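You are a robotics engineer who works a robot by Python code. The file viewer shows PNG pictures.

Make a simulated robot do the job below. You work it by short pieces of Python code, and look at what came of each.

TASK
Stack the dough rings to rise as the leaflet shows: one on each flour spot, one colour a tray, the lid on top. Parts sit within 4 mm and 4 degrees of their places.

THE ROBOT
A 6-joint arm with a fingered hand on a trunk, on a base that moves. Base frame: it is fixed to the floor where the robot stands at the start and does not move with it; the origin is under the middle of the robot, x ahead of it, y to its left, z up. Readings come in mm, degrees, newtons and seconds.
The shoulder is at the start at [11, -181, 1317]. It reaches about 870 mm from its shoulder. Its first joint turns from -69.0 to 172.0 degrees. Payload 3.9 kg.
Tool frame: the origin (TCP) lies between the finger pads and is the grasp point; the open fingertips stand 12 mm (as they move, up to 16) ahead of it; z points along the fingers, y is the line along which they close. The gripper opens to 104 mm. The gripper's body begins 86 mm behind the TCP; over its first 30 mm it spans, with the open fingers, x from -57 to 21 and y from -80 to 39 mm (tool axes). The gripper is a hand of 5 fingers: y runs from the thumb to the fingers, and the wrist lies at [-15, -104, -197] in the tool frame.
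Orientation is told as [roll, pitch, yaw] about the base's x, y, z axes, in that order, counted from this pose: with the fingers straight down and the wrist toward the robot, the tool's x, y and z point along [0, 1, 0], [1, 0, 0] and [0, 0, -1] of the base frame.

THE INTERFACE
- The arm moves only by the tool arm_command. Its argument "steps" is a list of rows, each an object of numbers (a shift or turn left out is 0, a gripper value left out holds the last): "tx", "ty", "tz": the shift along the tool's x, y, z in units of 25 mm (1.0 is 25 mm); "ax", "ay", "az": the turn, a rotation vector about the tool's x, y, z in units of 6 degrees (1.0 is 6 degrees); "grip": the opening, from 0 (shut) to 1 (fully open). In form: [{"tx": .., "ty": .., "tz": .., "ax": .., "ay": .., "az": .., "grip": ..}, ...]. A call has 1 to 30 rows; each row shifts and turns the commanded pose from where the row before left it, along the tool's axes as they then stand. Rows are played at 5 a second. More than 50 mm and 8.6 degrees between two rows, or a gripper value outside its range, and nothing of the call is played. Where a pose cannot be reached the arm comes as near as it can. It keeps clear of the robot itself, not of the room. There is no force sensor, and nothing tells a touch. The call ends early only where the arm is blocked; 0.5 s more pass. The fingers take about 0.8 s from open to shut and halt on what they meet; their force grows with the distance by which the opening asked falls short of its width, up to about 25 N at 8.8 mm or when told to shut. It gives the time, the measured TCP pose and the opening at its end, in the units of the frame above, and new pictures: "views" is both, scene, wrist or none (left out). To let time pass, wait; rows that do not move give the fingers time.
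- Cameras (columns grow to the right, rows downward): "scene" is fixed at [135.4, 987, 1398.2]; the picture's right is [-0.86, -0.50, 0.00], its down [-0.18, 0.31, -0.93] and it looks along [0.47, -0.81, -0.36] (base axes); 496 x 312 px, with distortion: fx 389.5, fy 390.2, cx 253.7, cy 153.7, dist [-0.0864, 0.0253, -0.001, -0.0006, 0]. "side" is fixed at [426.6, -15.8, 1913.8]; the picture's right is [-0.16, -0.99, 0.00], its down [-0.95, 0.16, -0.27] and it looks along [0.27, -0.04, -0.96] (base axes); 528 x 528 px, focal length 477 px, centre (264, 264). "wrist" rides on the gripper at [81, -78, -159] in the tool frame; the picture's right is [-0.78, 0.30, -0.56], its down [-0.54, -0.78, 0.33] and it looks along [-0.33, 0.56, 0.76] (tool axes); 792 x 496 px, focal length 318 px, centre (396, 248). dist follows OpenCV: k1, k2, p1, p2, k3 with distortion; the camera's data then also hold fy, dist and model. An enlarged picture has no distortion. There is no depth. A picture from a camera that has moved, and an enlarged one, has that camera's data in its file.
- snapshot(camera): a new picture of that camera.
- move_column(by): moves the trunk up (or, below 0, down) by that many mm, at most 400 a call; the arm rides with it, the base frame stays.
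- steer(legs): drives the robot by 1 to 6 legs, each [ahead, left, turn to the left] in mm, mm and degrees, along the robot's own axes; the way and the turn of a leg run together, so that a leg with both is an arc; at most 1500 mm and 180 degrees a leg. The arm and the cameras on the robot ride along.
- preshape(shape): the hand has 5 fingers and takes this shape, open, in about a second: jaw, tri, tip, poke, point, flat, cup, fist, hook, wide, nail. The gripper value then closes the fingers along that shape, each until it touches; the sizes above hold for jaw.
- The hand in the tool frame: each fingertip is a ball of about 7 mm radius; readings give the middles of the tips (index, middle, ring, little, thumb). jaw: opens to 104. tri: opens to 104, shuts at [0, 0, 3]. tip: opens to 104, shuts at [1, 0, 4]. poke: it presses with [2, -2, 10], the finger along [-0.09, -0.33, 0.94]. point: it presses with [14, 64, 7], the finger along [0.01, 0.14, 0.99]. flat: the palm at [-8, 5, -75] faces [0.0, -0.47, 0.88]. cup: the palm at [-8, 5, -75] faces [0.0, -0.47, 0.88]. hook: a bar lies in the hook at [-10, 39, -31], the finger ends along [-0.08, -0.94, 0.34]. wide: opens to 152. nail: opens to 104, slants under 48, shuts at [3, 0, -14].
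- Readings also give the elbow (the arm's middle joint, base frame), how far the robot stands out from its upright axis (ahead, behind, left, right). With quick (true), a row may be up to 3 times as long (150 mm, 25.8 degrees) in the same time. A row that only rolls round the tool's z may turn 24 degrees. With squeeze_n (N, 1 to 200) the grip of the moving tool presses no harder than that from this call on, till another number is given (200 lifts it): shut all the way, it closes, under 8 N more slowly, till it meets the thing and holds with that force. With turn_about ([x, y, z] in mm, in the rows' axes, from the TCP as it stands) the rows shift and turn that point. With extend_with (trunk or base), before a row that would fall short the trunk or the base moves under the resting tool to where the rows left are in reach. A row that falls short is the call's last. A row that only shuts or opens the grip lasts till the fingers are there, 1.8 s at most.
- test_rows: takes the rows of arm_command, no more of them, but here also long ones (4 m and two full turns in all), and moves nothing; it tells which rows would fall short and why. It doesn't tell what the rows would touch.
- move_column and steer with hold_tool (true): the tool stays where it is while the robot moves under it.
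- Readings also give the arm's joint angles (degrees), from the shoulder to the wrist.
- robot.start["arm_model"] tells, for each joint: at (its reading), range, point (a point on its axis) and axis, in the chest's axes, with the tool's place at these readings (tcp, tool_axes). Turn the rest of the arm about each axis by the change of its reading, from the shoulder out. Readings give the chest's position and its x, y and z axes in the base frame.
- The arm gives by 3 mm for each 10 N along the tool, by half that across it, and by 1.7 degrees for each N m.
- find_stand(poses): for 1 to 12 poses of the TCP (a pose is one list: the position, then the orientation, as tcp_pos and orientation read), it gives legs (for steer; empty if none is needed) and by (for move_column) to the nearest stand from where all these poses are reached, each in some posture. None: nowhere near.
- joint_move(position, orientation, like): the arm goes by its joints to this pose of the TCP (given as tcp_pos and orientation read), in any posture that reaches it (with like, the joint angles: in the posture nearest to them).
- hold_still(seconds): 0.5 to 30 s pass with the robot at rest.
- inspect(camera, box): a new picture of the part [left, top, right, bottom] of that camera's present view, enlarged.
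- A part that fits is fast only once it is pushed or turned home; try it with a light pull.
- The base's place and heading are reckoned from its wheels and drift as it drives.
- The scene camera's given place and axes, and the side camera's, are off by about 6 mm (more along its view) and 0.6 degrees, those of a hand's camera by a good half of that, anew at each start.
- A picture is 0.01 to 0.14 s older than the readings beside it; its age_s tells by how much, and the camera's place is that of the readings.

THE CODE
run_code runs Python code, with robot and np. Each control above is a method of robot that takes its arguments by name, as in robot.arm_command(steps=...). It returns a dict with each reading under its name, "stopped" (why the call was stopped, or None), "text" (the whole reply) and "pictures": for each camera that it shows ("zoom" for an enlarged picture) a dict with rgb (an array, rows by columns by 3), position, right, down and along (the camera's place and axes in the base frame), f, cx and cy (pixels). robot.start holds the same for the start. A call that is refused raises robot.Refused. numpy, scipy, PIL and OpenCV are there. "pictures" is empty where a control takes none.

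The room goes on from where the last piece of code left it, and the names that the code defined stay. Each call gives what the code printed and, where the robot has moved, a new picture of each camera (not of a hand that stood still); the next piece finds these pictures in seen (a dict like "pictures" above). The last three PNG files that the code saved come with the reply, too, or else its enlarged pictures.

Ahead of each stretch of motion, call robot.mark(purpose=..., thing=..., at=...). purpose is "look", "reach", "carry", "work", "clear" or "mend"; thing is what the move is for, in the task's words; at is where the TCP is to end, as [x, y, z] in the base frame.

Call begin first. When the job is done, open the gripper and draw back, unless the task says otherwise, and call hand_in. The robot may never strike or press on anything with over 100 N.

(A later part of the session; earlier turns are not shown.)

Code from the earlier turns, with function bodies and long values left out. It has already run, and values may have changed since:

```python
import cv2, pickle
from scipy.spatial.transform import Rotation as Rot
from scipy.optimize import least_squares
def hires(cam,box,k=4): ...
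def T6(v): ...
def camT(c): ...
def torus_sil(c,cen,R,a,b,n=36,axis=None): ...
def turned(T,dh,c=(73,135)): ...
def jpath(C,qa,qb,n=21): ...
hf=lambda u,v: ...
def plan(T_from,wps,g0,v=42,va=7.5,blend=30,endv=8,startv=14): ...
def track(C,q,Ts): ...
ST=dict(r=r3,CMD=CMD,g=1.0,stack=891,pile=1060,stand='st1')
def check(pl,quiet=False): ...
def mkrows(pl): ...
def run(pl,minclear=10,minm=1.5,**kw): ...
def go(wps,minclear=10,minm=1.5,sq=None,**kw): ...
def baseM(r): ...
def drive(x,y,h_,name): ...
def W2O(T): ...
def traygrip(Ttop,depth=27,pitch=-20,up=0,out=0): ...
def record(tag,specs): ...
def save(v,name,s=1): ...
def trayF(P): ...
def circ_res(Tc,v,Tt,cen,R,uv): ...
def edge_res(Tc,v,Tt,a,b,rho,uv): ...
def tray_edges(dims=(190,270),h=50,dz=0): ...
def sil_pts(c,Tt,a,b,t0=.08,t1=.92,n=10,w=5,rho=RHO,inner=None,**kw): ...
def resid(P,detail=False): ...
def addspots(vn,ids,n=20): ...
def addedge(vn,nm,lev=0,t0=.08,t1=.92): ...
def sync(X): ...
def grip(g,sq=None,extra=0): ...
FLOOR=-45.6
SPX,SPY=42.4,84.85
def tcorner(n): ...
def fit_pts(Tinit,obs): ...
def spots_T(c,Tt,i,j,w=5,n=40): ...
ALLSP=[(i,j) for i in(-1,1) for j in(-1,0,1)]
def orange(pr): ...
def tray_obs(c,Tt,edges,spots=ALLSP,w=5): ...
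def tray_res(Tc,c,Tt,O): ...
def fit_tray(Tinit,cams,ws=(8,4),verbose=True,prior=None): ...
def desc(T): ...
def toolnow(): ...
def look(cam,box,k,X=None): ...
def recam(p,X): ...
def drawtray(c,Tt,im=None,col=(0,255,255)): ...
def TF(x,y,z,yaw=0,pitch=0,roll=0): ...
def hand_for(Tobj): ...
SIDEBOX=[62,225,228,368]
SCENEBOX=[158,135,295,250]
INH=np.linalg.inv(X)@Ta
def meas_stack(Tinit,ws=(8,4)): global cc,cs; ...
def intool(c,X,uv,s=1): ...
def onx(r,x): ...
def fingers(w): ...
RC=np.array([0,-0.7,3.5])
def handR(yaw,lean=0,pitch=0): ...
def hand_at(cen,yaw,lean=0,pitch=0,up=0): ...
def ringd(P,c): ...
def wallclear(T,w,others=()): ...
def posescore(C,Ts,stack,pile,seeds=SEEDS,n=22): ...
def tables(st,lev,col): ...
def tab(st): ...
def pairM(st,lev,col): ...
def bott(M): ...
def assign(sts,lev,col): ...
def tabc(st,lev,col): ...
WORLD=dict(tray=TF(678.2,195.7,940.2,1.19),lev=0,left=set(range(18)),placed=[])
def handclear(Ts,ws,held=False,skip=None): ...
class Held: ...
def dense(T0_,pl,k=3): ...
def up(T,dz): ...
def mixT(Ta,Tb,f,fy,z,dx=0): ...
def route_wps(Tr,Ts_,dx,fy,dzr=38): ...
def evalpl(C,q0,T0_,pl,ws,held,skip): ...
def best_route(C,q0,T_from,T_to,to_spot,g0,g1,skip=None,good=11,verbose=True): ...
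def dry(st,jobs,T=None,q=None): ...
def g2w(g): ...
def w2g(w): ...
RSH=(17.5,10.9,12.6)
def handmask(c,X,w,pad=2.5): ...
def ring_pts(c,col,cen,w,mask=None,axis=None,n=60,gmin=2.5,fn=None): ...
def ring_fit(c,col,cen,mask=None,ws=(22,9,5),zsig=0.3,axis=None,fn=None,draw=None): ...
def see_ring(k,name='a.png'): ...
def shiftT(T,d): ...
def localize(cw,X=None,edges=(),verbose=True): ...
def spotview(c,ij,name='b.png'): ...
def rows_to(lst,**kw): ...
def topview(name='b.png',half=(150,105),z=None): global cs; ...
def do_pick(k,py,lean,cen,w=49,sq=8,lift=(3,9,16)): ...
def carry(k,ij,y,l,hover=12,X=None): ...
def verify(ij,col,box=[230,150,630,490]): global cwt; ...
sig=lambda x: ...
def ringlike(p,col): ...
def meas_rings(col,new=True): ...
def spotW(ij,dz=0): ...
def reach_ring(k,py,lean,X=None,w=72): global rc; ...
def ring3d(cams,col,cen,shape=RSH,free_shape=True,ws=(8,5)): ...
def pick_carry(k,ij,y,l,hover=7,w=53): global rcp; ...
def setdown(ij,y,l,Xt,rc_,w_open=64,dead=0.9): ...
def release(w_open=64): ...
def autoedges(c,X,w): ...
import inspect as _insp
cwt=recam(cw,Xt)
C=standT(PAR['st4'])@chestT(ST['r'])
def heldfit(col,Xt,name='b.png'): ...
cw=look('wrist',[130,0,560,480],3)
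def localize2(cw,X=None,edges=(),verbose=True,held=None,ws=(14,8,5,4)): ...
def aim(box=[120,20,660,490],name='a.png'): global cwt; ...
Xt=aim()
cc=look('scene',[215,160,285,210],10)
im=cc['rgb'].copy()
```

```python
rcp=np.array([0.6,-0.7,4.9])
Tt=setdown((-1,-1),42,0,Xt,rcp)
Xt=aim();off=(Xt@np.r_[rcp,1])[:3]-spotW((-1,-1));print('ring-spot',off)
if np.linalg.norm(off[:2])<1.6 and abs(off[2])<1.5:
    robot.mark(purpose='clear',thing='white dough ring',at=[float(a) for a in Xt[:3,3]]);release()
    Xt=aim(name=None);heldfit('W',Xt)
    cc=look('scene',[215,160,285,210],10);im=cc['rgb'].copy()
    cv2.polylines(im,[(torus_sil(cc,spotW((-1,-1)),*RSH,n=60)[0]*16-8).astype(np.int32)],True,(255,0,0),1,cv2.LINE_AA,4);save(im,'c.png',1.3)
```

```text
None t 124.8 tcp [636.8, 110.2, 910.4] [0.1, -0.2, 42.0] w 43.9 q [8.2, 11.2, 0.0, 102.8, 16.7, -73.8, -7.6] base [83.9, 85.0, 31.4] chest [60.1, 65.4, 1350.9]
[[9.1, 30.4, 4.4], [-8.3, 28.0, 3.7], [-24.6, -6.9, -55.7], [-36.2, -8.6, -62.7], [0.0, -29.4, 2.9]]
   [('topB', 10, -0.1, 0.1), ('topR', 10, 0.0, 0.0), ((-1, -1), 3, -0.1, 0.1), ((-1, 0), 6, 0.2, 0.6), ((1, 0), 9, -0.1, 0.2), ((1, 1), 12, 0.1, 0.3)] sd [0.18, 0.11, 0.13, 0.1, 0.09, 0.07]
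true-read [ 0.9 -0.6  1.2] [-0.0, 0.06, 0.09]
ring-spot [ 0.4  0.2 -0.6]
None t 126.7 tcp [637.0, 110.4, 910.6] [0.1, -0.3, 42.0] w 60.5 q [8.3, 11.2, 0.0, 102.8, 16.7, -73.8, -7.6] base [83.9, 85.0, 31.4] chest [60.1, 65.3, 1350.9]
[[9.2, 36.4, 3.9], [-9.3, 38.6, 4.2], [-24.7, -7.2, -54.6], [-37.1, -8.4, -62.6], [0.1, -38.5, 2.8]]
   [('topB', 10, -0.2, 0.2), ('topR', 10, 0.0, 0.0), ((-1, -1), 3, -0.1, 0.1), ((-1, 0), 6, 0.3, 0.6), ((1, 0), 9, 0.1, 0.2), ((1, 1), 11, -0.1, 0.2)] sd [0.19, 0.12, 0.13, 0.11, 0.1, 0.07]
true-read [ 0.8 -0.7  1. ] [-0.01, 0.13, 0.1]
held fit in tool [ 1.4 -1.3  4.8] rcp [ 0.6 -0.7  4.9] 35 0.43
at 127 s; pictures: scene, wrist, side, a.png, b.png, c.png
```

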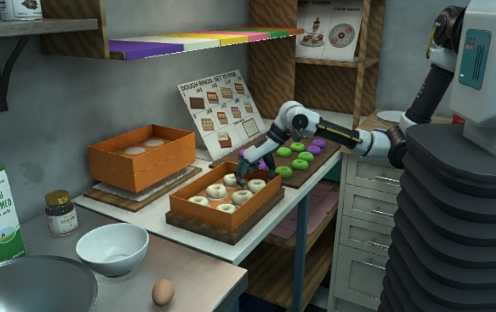

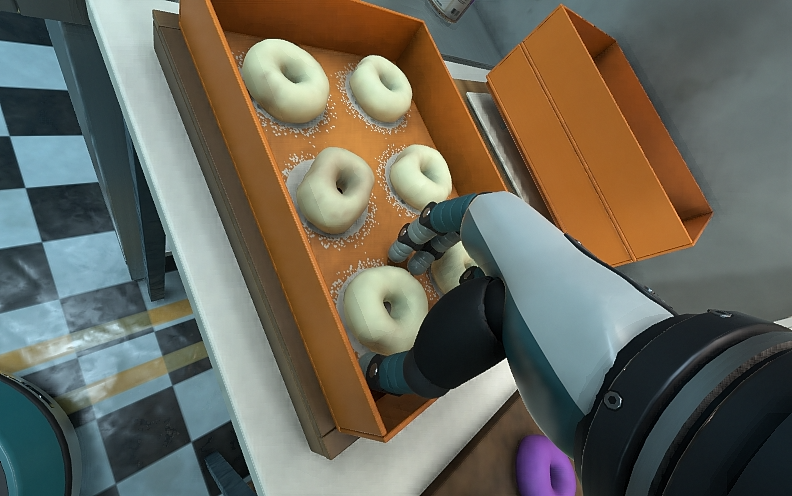

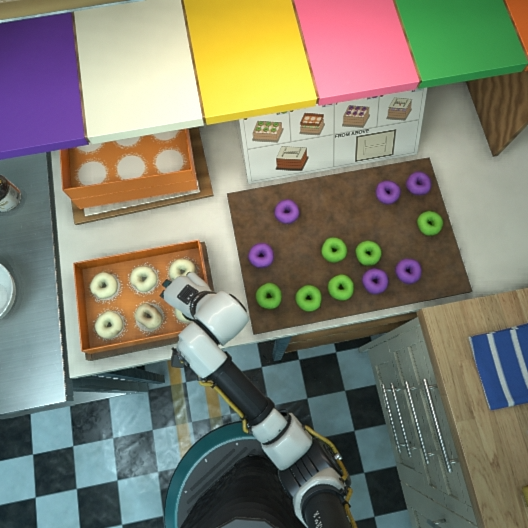

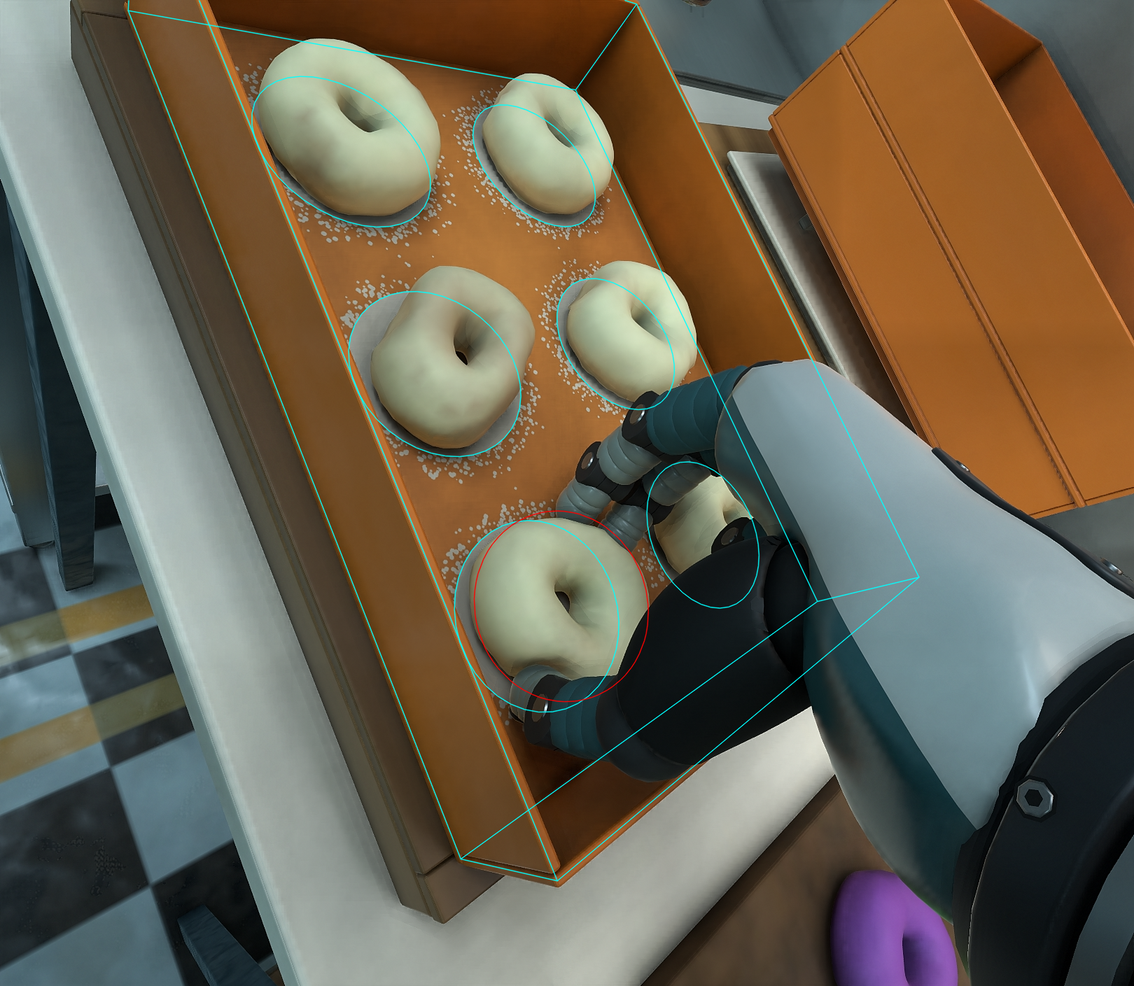

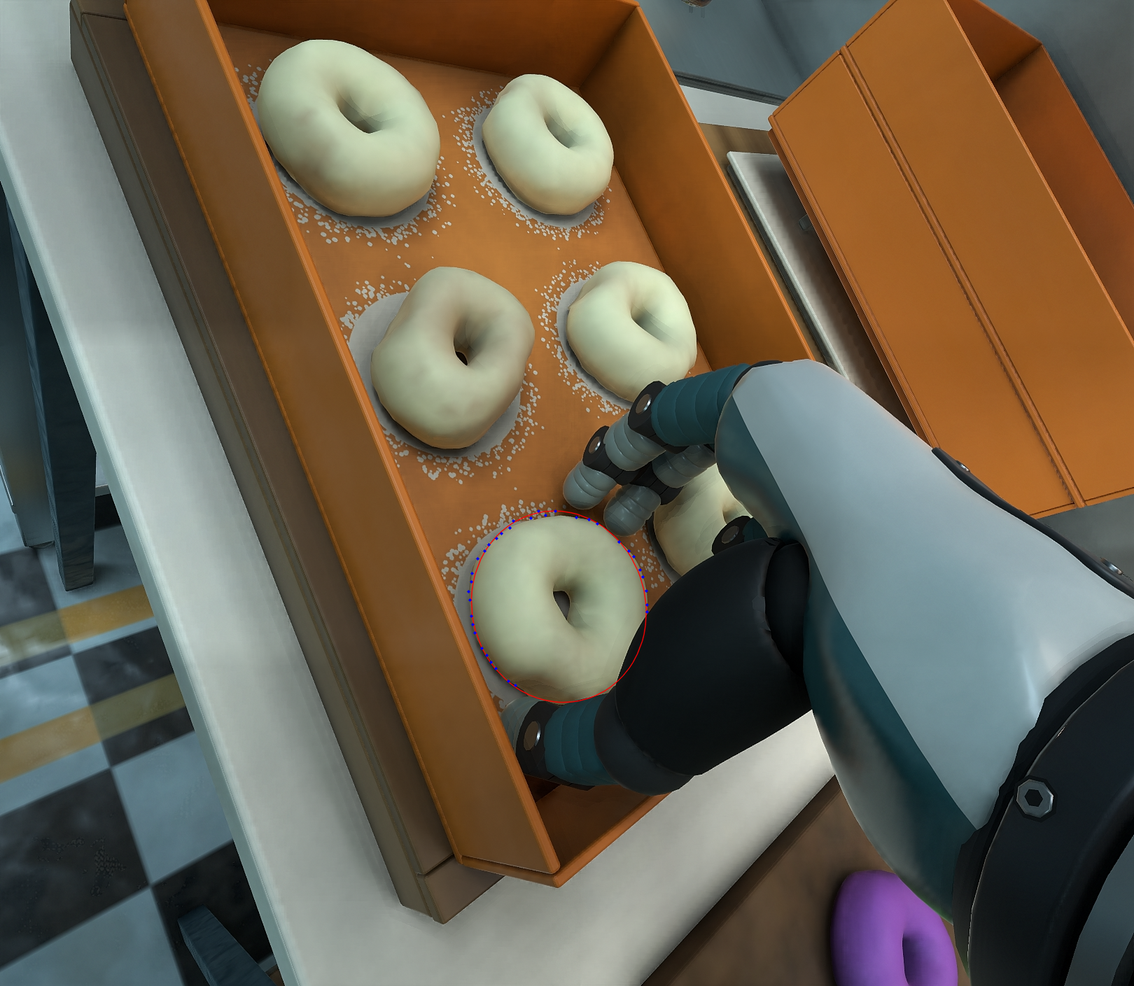

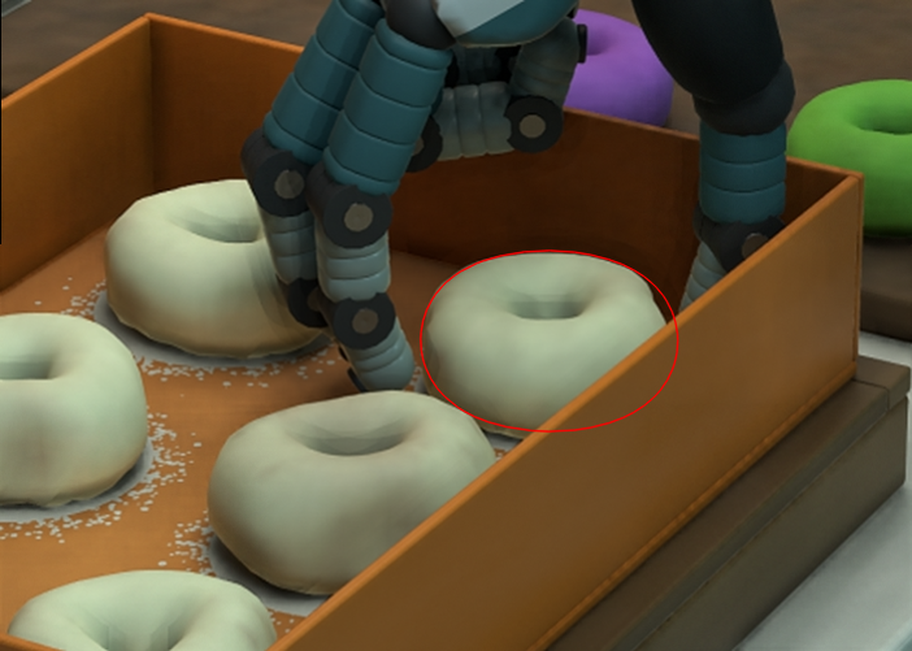

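```python
WORLD['placed']=[(1,0),(-1,1),(1,1),(1,-1),(-1,-1)]
cFM=spotW((-1,0))+[0,-0.8,0]
for yw in (38,41,44):
    T=hand_at(cFM,yw,0);print(yw,[handclear([T,up(T,10),up(T,25)],[w]*3).round(1) for w in (68,72,76)],posescore(C,[T],941,1010)[0])
T=hand_at(cFM,41,0)
for hz in (26,30,36):
    pl=plan(Xt,[(up(Xt,hz),w2g(64),24),(up(T,hz),w2g(72)),(T,w2g(72),20)],ST['g'],blend=12)
    WORLD['placed']=[(1,0),(-1,1),(1,1),(1,-1),(-1,-1),(-1,0)]
    print(hz,len(pl),handclear([p[0] for p in pl],[g2w(p[1]) for p in pl]).round(1))
```

```text
38 [array([3.4, 3.8, 7. ]), array([2.8, 3. , 5.8]), array([2.1, 2.1, 4.6])] [3.3]
41 [array([4.8, 5.2, 8.3]), array([4.2, 4.4, 7.2]), array([3.6, 3.6, 6. ])] [4.3]
44 [array([6.2, 6.7, 9.8]), array([5.7, 6. , 8.7]), array([5.1, 5.2, 7.6])] [5.4]
26 6 [ 8.4 10.6  8.6  7.3  4.4  4.2]
30 7 [ 7.2 12.1 10.7  9.2  7.1  4.4  4.2]
36 7 [ 8.4 13.7 12.2 10.4  8.   4.4  4.2]
at 127 s; pictures: none, as the robot has not moved
```

```python
T=hand_at(cFM,43,0)
robot.mark(purpose='mend',thing='squashed white dough ring, round it again',at=[float(a) for a in T[:3,3]])
sync(Xt)
go([(W2O(up(Xt,32)),w2g(64),24),(W2O(up(T,32)),w2g(73)),(W2O(T),w2g(73),18)],blend=12)
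rcp=RC.copy();WORLD['placed']=[(1,0),(-1,1),(1,1),(1,-1),(-1,-1)]
Xt=aim();print('hand centre - target',(Xt@np.r_[RC,1])[:3]-cFM)
cc=look('scene',[195,170,265,220],10);save(cc['rgb'],'c.png',1.3)
```

```text
rows 7 ikerr 0.0 margin 5.0 sig 90.0 clear (24, 'stack', 6) dq 6.0 qend [ 16.  -2.  94.   5. -73. -12.]
None t 128.5 tcp [634.0, 194.6, 910.6] [-0.1, 0.2, 43.0] w 70.4 q [16.0, -2.7, 0.0, 93.6, 4.3, -73.3, -11.5] base [83.9, 85.0, 31.4] chest [59.5, 67.1, 1351.5]
cmd-meas [ 0.4 -0.7  0.2] [-0.2, 0.1, -0.19]
   [('topB', 10, 0.2, 0.2), ('topL', 10, -0.1, 0.1), ((-1, 1), 8, -0.2, 0.6), ((1, -1), 6, 0.1, 1.1), ((1, 0), 5, -0.1, 0.4), ((1, 1), 4, 0.9, 0.9)] sd [0.3, 0.19, 0.28, 0.14, 0.1, 0.1]
true-read [ 1.6  0.8 -2.4] [0.05, -0.13, -0.11]
hand centre - target [ 1.1  1.5 -2.6]
at 129 s; pictures: scene, wrist, side, a.png, c.png
```

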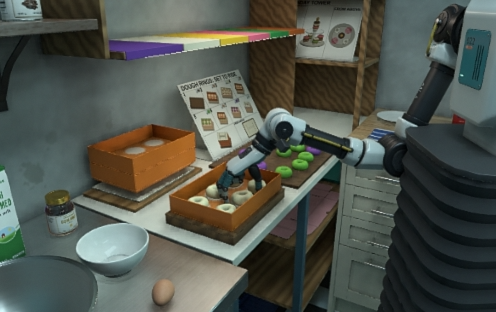

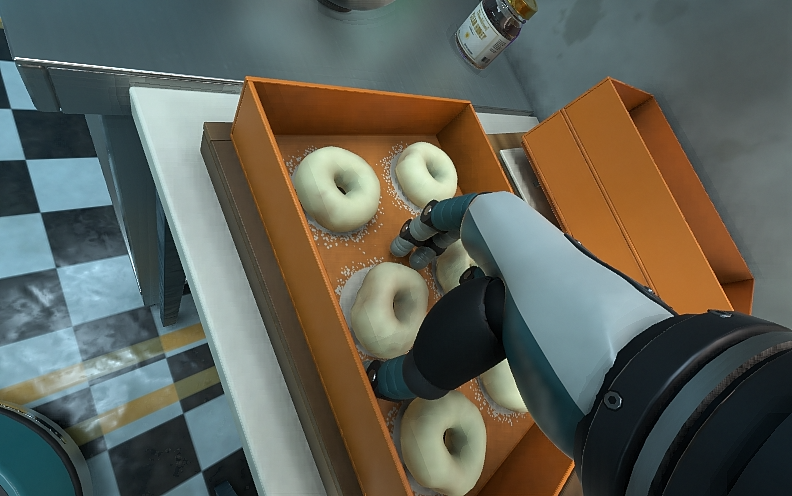

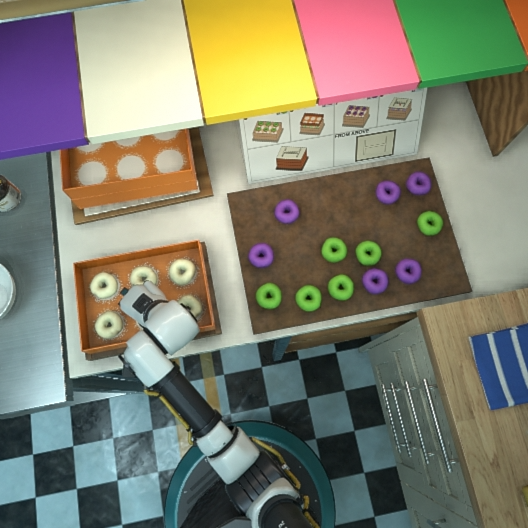

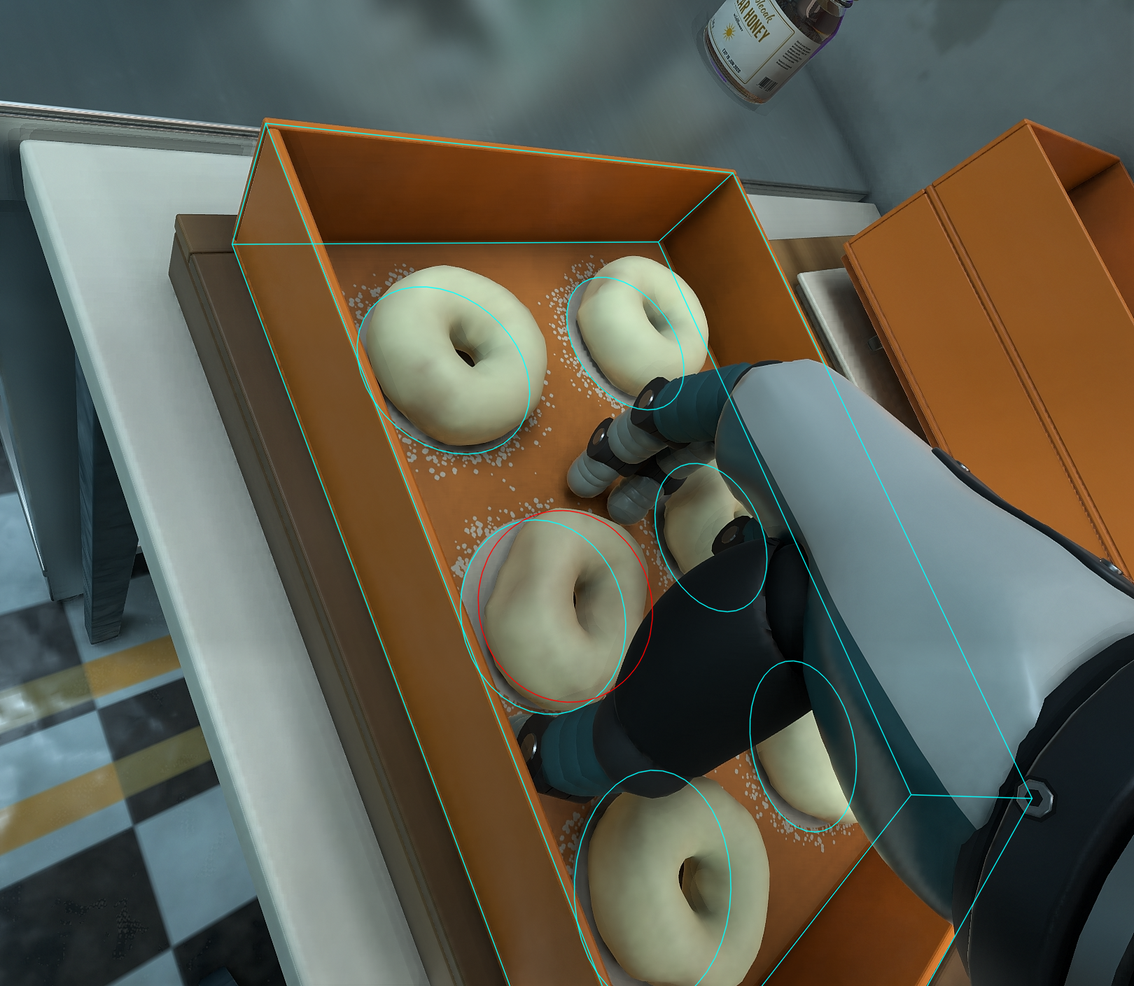

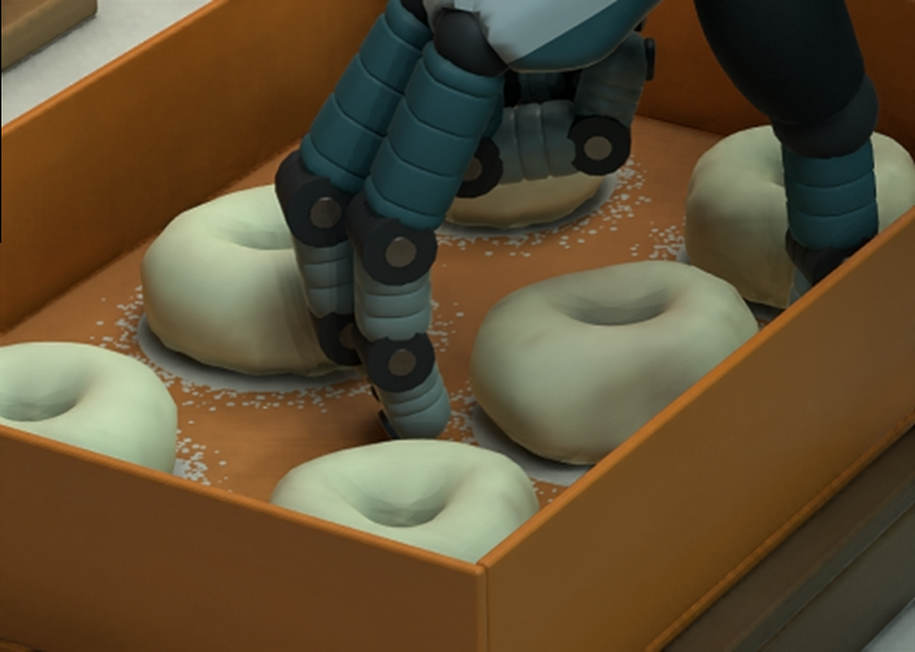

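```python
T=hand_at(cFM+[0,0.3,0.3],43,0);sync(Xt)
rows_to([(T,66),(T,57),(T,57),(T,57),(T,57)],squeeze_n=11)
Xt=aim();print('hand centre - target',(Xt@np.r_[RC,1])[:3]-cFM)
cc=look('scene',[195,170,265,220],10);save(cc['rgb'],'c.png',1.3)
```

```text
None t 130.2 tcp [633.9, 192.9, 913.1] [-0.1, 0.2, 43.4] w 55.8 q [16.0, -2.4, 0.0, 94.3, 4.9, -74.2, -11.8] base [83.9, 85.0, 31.4] chest [59.5, 67.1, 1351.5]
[[8.6, 35.7, 4.5], [-9.2, 34.7, 4.8], [-24.7, -7.2, -54.6], [-36.5, -7.7, -60.4], [-0.1, -36.6, 2.0]]
   [('topB', 10, 0.2, 0.2), ('topL', 10, -0.1, 0.1), ((-1, 1), 7, -0.4, 0.6), ((1, -1), 5, -0.0, 0.7), ((1, 1), 5, 0.7, 0.7)] sd [0.27, 0.22, 0.29, 0.13, 0.11, 0.09]
true-read [ 0.5  1.2 -1.5] [0.02, -0.1, -0.05]
hand centre - target [0.  0.3 0.8]
at 130 s; pictures: scene, wrist, side, a.png, c.png
```

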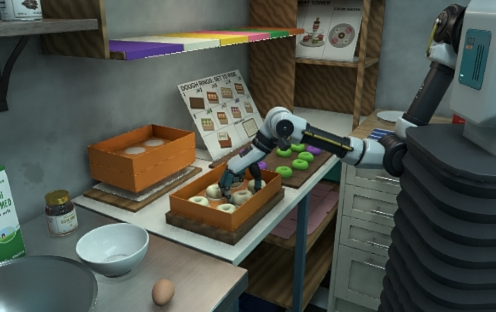

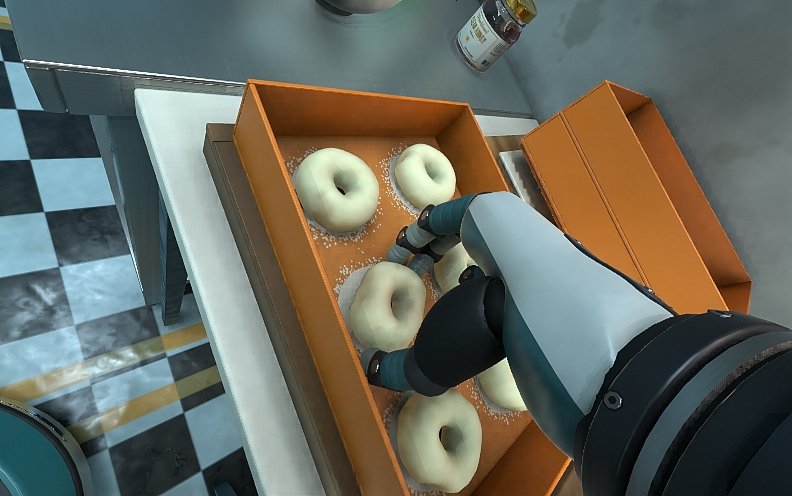

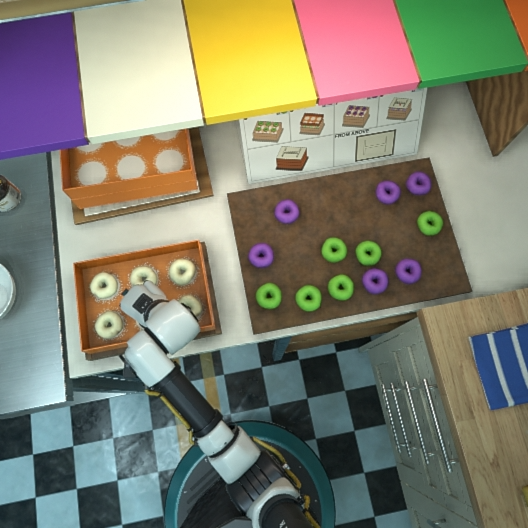

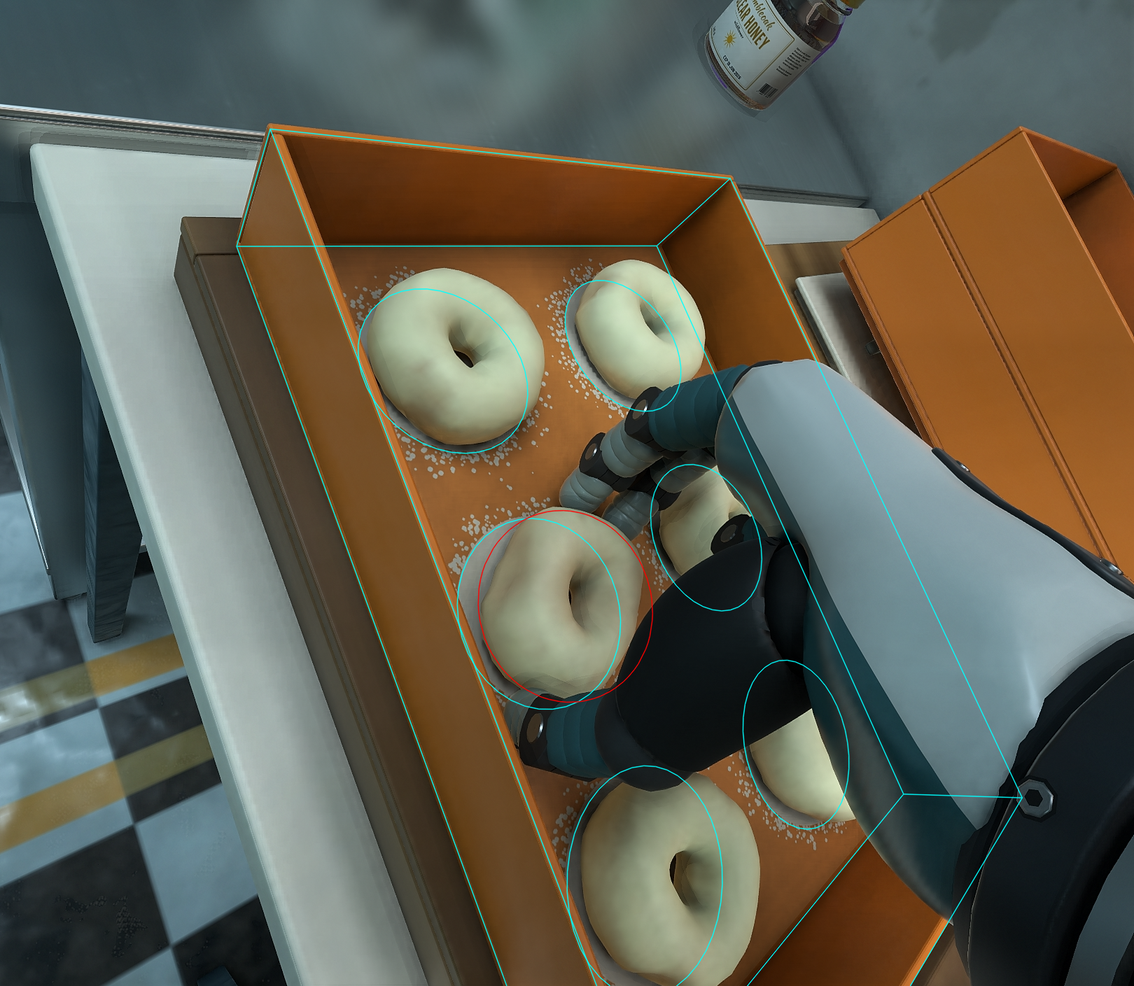

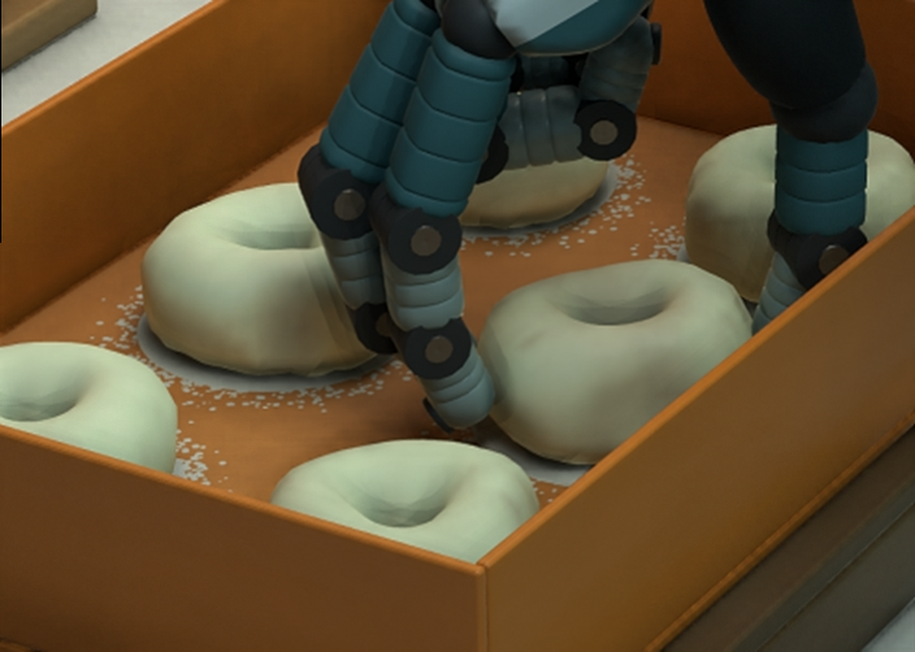

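```python
rows_to([(T,50),(T,50),(T,50)],squeeze_n=10)
Xt=aim()
cc=look('scene',[195,170,265,220],10);save(cc['rgb'],'c.png',1.3)
```

```text
None t 131.5 tcp [633.9, 192.9, 913.0] [-0.1, 0.2, 43.4] w 41.2 q [16.0, -2.4, 0.0, 94.3, 4.8, -74.1, -11.8] base [83.9, 85.0, 31.4] chest [59.5, 67.1, 1351.5]
[[8.7, 26.9, 3.2], [-9.7, 27.9, 3.3], [-25.0, -6.1, -61.3], [-36.2, -7.3, -66.4], [0.1, -26.7, 2.8]]
   [('topB', 10, 0.2, 0.2), ('topL', 10, -0.1, 0.1), ((-1, 1), 7, -0.4, 0.5), ((1, -1), 5, -0.3, 1.1), ((1, 1), 5, 0.8, 0.8)] sd [0.31, 0.22, 0.31, 0.13, 0.1, 0.09]
true-read [ 0.6  1.3 -1.6] [0.05, -0.11, -0.05]
at 132 s; pictures: scene, wrist, side, a.png, c.png
```

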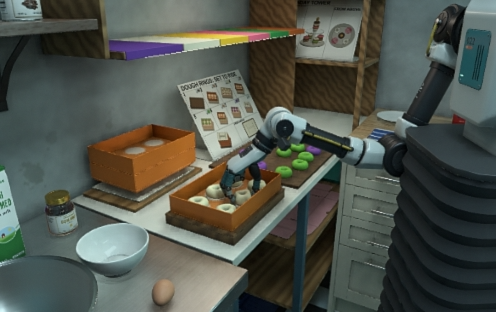

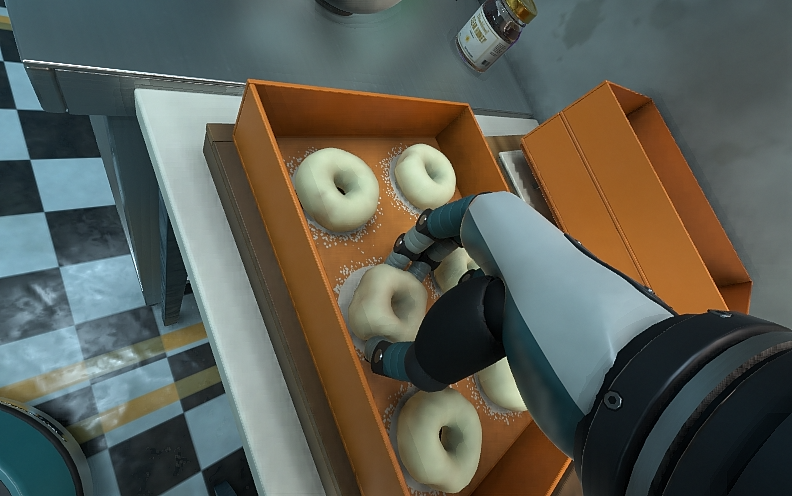

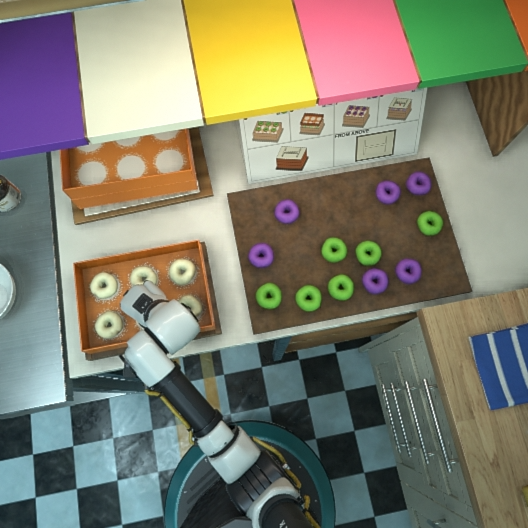

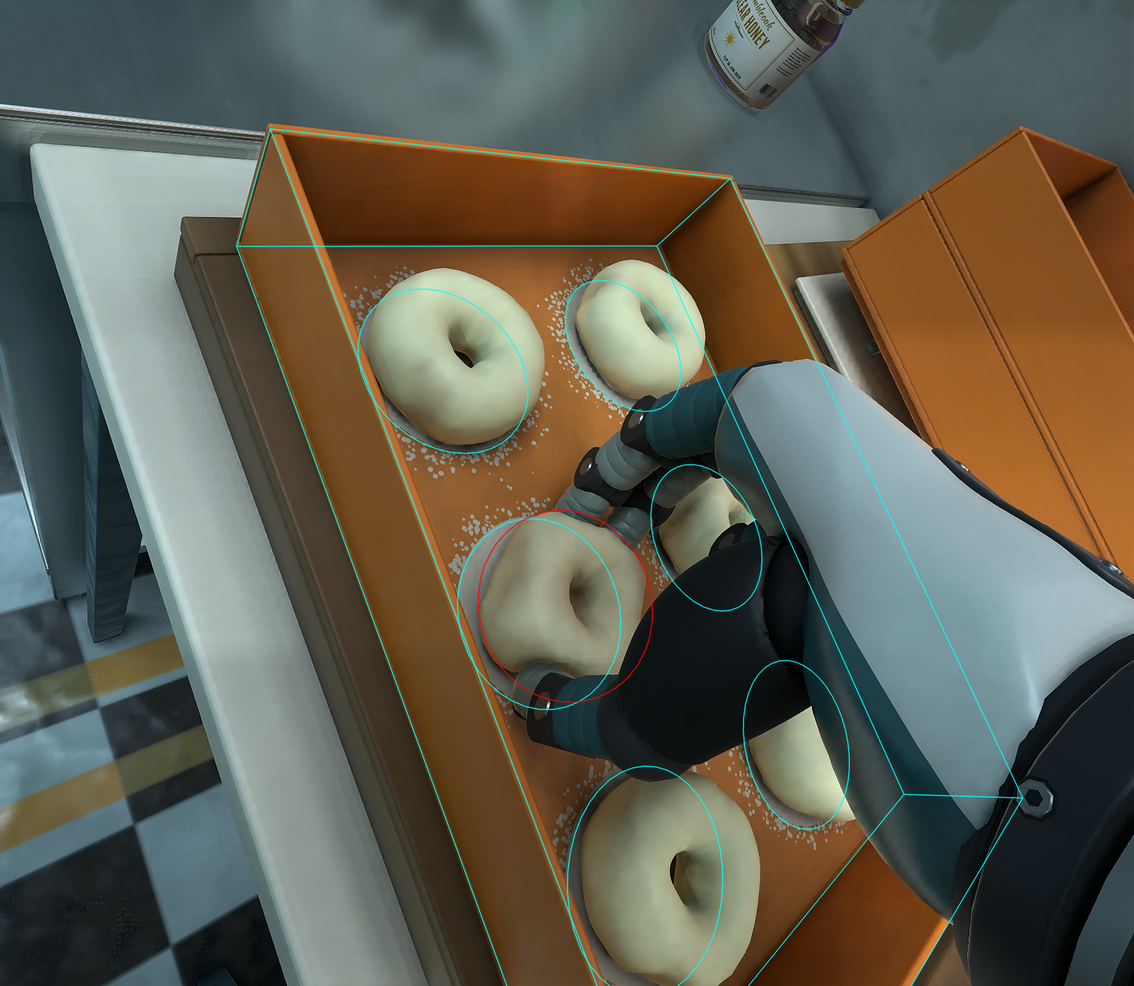

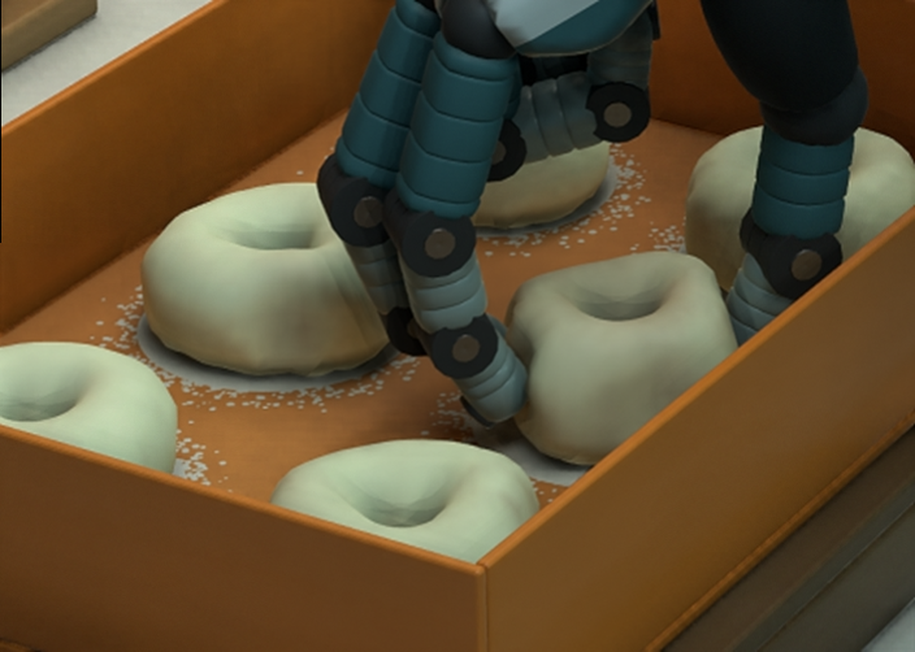

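```python
robot.mark(purpose='clear',thing='white dough ring',at=[float(a) for a in T[:3,3]])
rows_to([(T,60),(T,67)])
Xt=aim()
cc=look('scene',[195,170,265,220],10);im=cc['rgb'].copy()
cv2.polylines(im,[(torus_sil(cc,spotW((-1,0)),*RSH,n=60)[0]*16-8).astype(np.int32)],True,(255,0,0),1,cv2.LINE_AA,4);save(im,'c.png',1.3)
```

```text
None t 133.2 tcp [633.9, 192.8, 913.1] [-0.1, 0.2, 43.4] w 64.7 q [16.0, -2.4, 0.0, 94.3, 4.8, -74.2, -11.8] base [83.9, 85.0, 31.4] chest [59.5, 67.1, 1351.5]
[[9.3, 38.4, 4.2], [-9.3, 38.9, 4.0], [-25.4, -6.9, -54.8], [-35.4, -8.4, -62.1], [-0.2, -40.6, 2.9]]
   [('topB', 10, 0.1, 0.1), ('topL', 10, -0.1, 0.1), ((-1, 1), 6, -0.5, 0.5), ((1, -1), 6, 0.4, 1.2), ((1, 0), 5, -0.1, 0.3), ((1, 1), 5, 0.7, 0.7)] sd [0.3, 0.23, 0.28, 0.14, 0.11, 0.1]
true-read [ 0.4  1.3 -1.5] [-0.0, -0.11, -0.07]
at 133 s; pictures: scene, wrist, side, a.png, c.png
```

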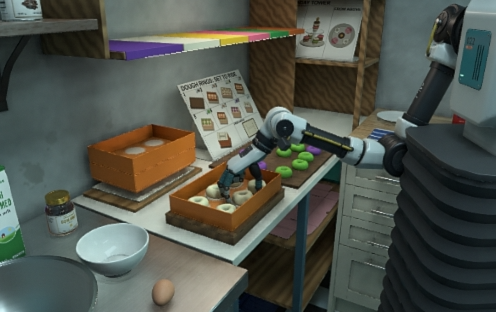

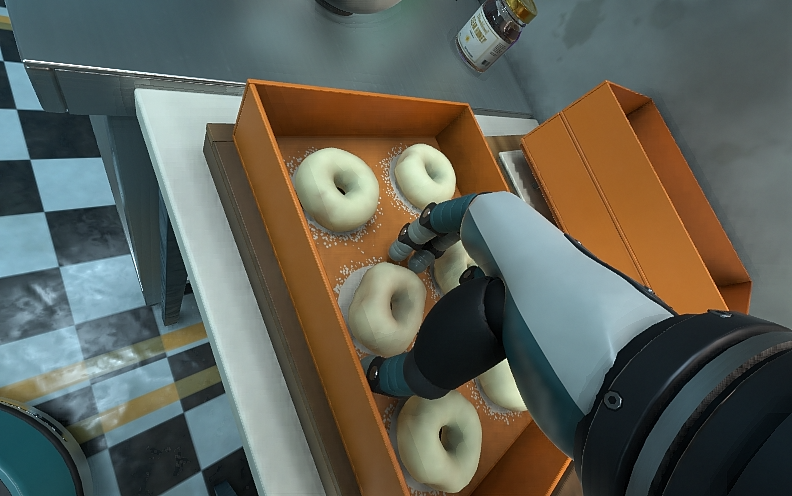

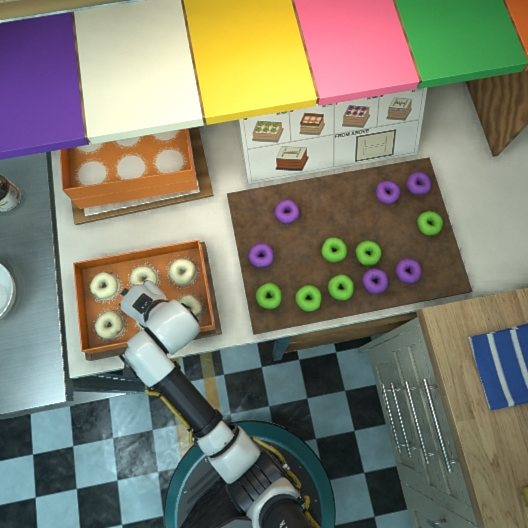

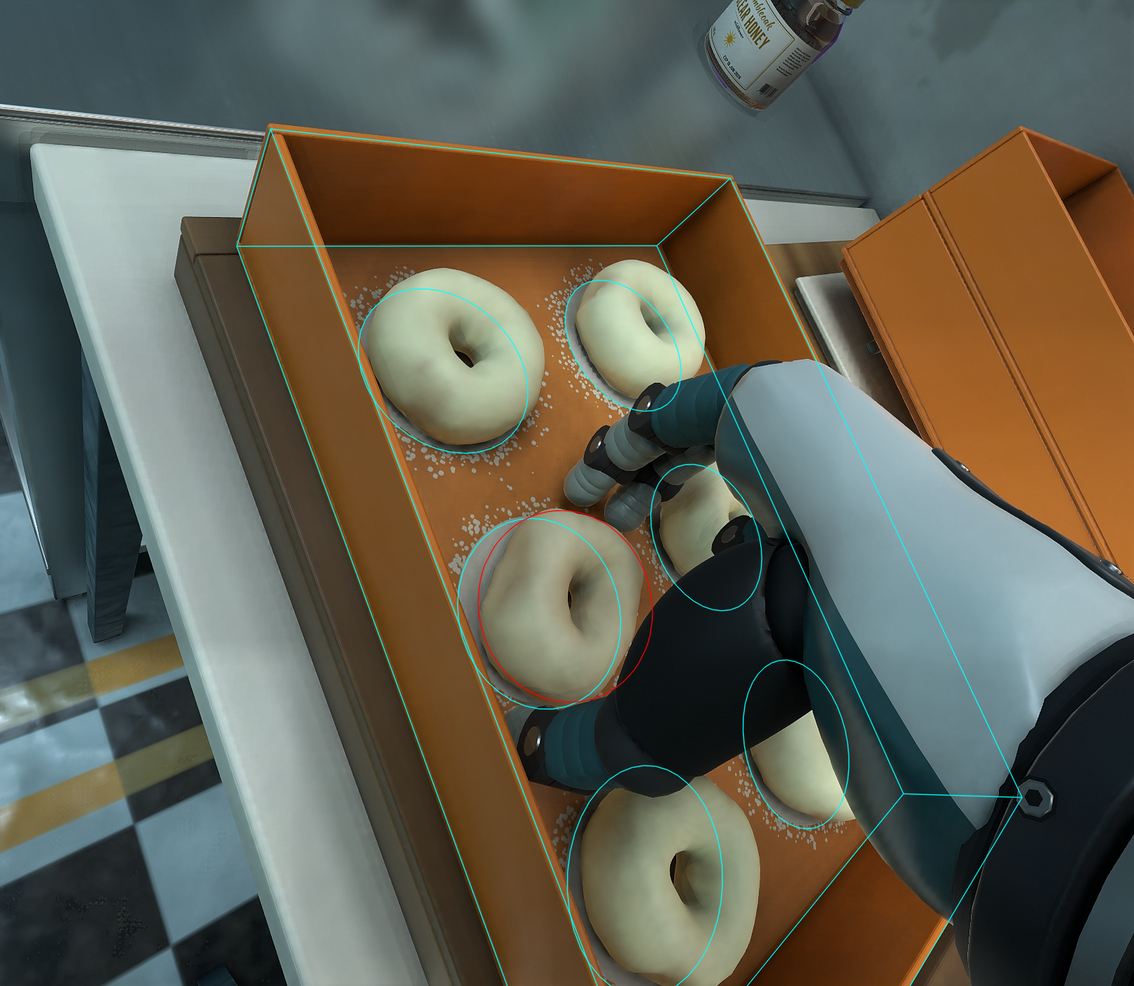

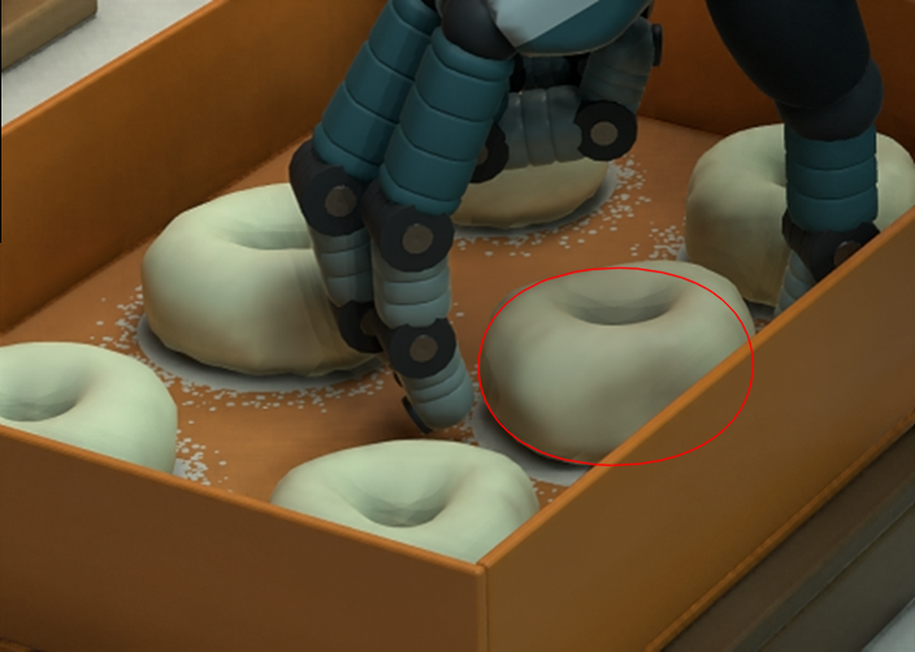

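```python
WORLD['placed']=list(ALLSP)
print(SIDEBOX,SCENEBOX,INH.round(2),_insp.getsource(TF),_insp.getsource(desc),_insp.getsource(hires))
ps=look('side',[50,115,225,230],5);pc=look('scene',[78,112,208,215],7)
P0=TF(1001.1,190.2,1007.6,3.2)
save(drawtray(ps,P0),'a.png',1.3);save(drawtray(pc,P0),'b.png',1.3)
```

```text
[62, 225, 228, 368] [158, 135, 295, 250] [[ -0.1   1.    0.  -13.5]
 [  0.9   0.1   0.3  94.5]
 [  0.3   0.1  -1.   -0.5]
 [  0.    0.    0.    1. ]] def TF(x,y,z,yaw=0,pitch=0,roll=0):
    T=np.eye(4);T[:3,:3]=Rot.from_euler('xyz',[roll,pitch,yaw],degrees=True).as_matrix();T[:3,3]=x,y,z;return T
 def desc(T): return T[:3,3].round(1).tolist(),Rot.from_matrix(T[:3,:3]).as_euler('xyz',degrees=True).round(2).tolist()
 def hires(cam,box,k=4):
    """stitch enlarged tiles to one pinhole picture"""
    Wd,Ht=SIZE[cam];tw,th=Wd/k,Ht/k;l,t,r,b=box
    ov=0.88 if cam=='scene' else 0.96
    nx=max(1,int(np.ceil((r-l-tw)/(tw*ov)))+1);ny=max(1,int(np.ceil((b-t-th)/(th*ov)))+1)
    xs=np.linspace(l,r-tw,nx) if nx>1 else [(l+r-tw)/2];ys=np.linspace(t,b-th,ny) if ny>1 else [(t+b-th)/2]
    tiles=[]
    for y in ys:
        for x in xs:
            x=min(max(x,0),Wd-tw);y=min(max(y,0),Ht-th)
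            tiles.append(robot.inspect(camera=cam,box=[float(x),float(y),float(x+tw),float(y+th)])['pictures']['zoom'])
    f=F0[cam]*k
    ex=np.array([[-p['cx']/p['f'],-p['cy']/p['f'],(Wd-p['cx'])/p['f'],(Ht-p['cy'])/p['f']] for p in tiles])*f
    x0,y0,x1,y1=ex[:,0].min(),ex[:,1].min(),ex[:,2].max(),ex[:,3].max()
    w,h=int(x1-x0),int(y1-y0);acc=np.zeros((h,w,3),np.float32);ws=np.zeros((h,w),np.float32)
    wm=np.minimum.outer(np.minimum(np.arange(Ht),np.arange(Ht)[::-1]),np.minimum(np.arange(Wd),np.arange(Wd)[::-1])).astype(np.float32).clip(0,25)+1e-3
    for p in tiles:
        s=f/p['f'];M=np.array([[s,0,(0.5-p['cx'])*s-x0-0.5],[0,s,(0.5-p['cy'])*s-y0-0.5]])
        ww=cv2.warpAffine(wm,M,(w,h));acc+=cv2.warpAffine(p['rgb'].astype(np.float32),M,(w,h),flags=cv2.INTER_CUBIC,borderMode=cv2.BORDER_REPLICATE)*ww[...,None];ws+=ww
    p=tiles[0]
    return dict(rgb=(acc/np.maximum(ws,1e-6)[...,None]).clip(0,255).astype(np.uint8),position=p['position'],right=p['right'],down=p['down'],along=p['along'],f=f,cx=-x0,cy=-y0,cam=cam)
at 133 s; pictures: a.png, b.png
```

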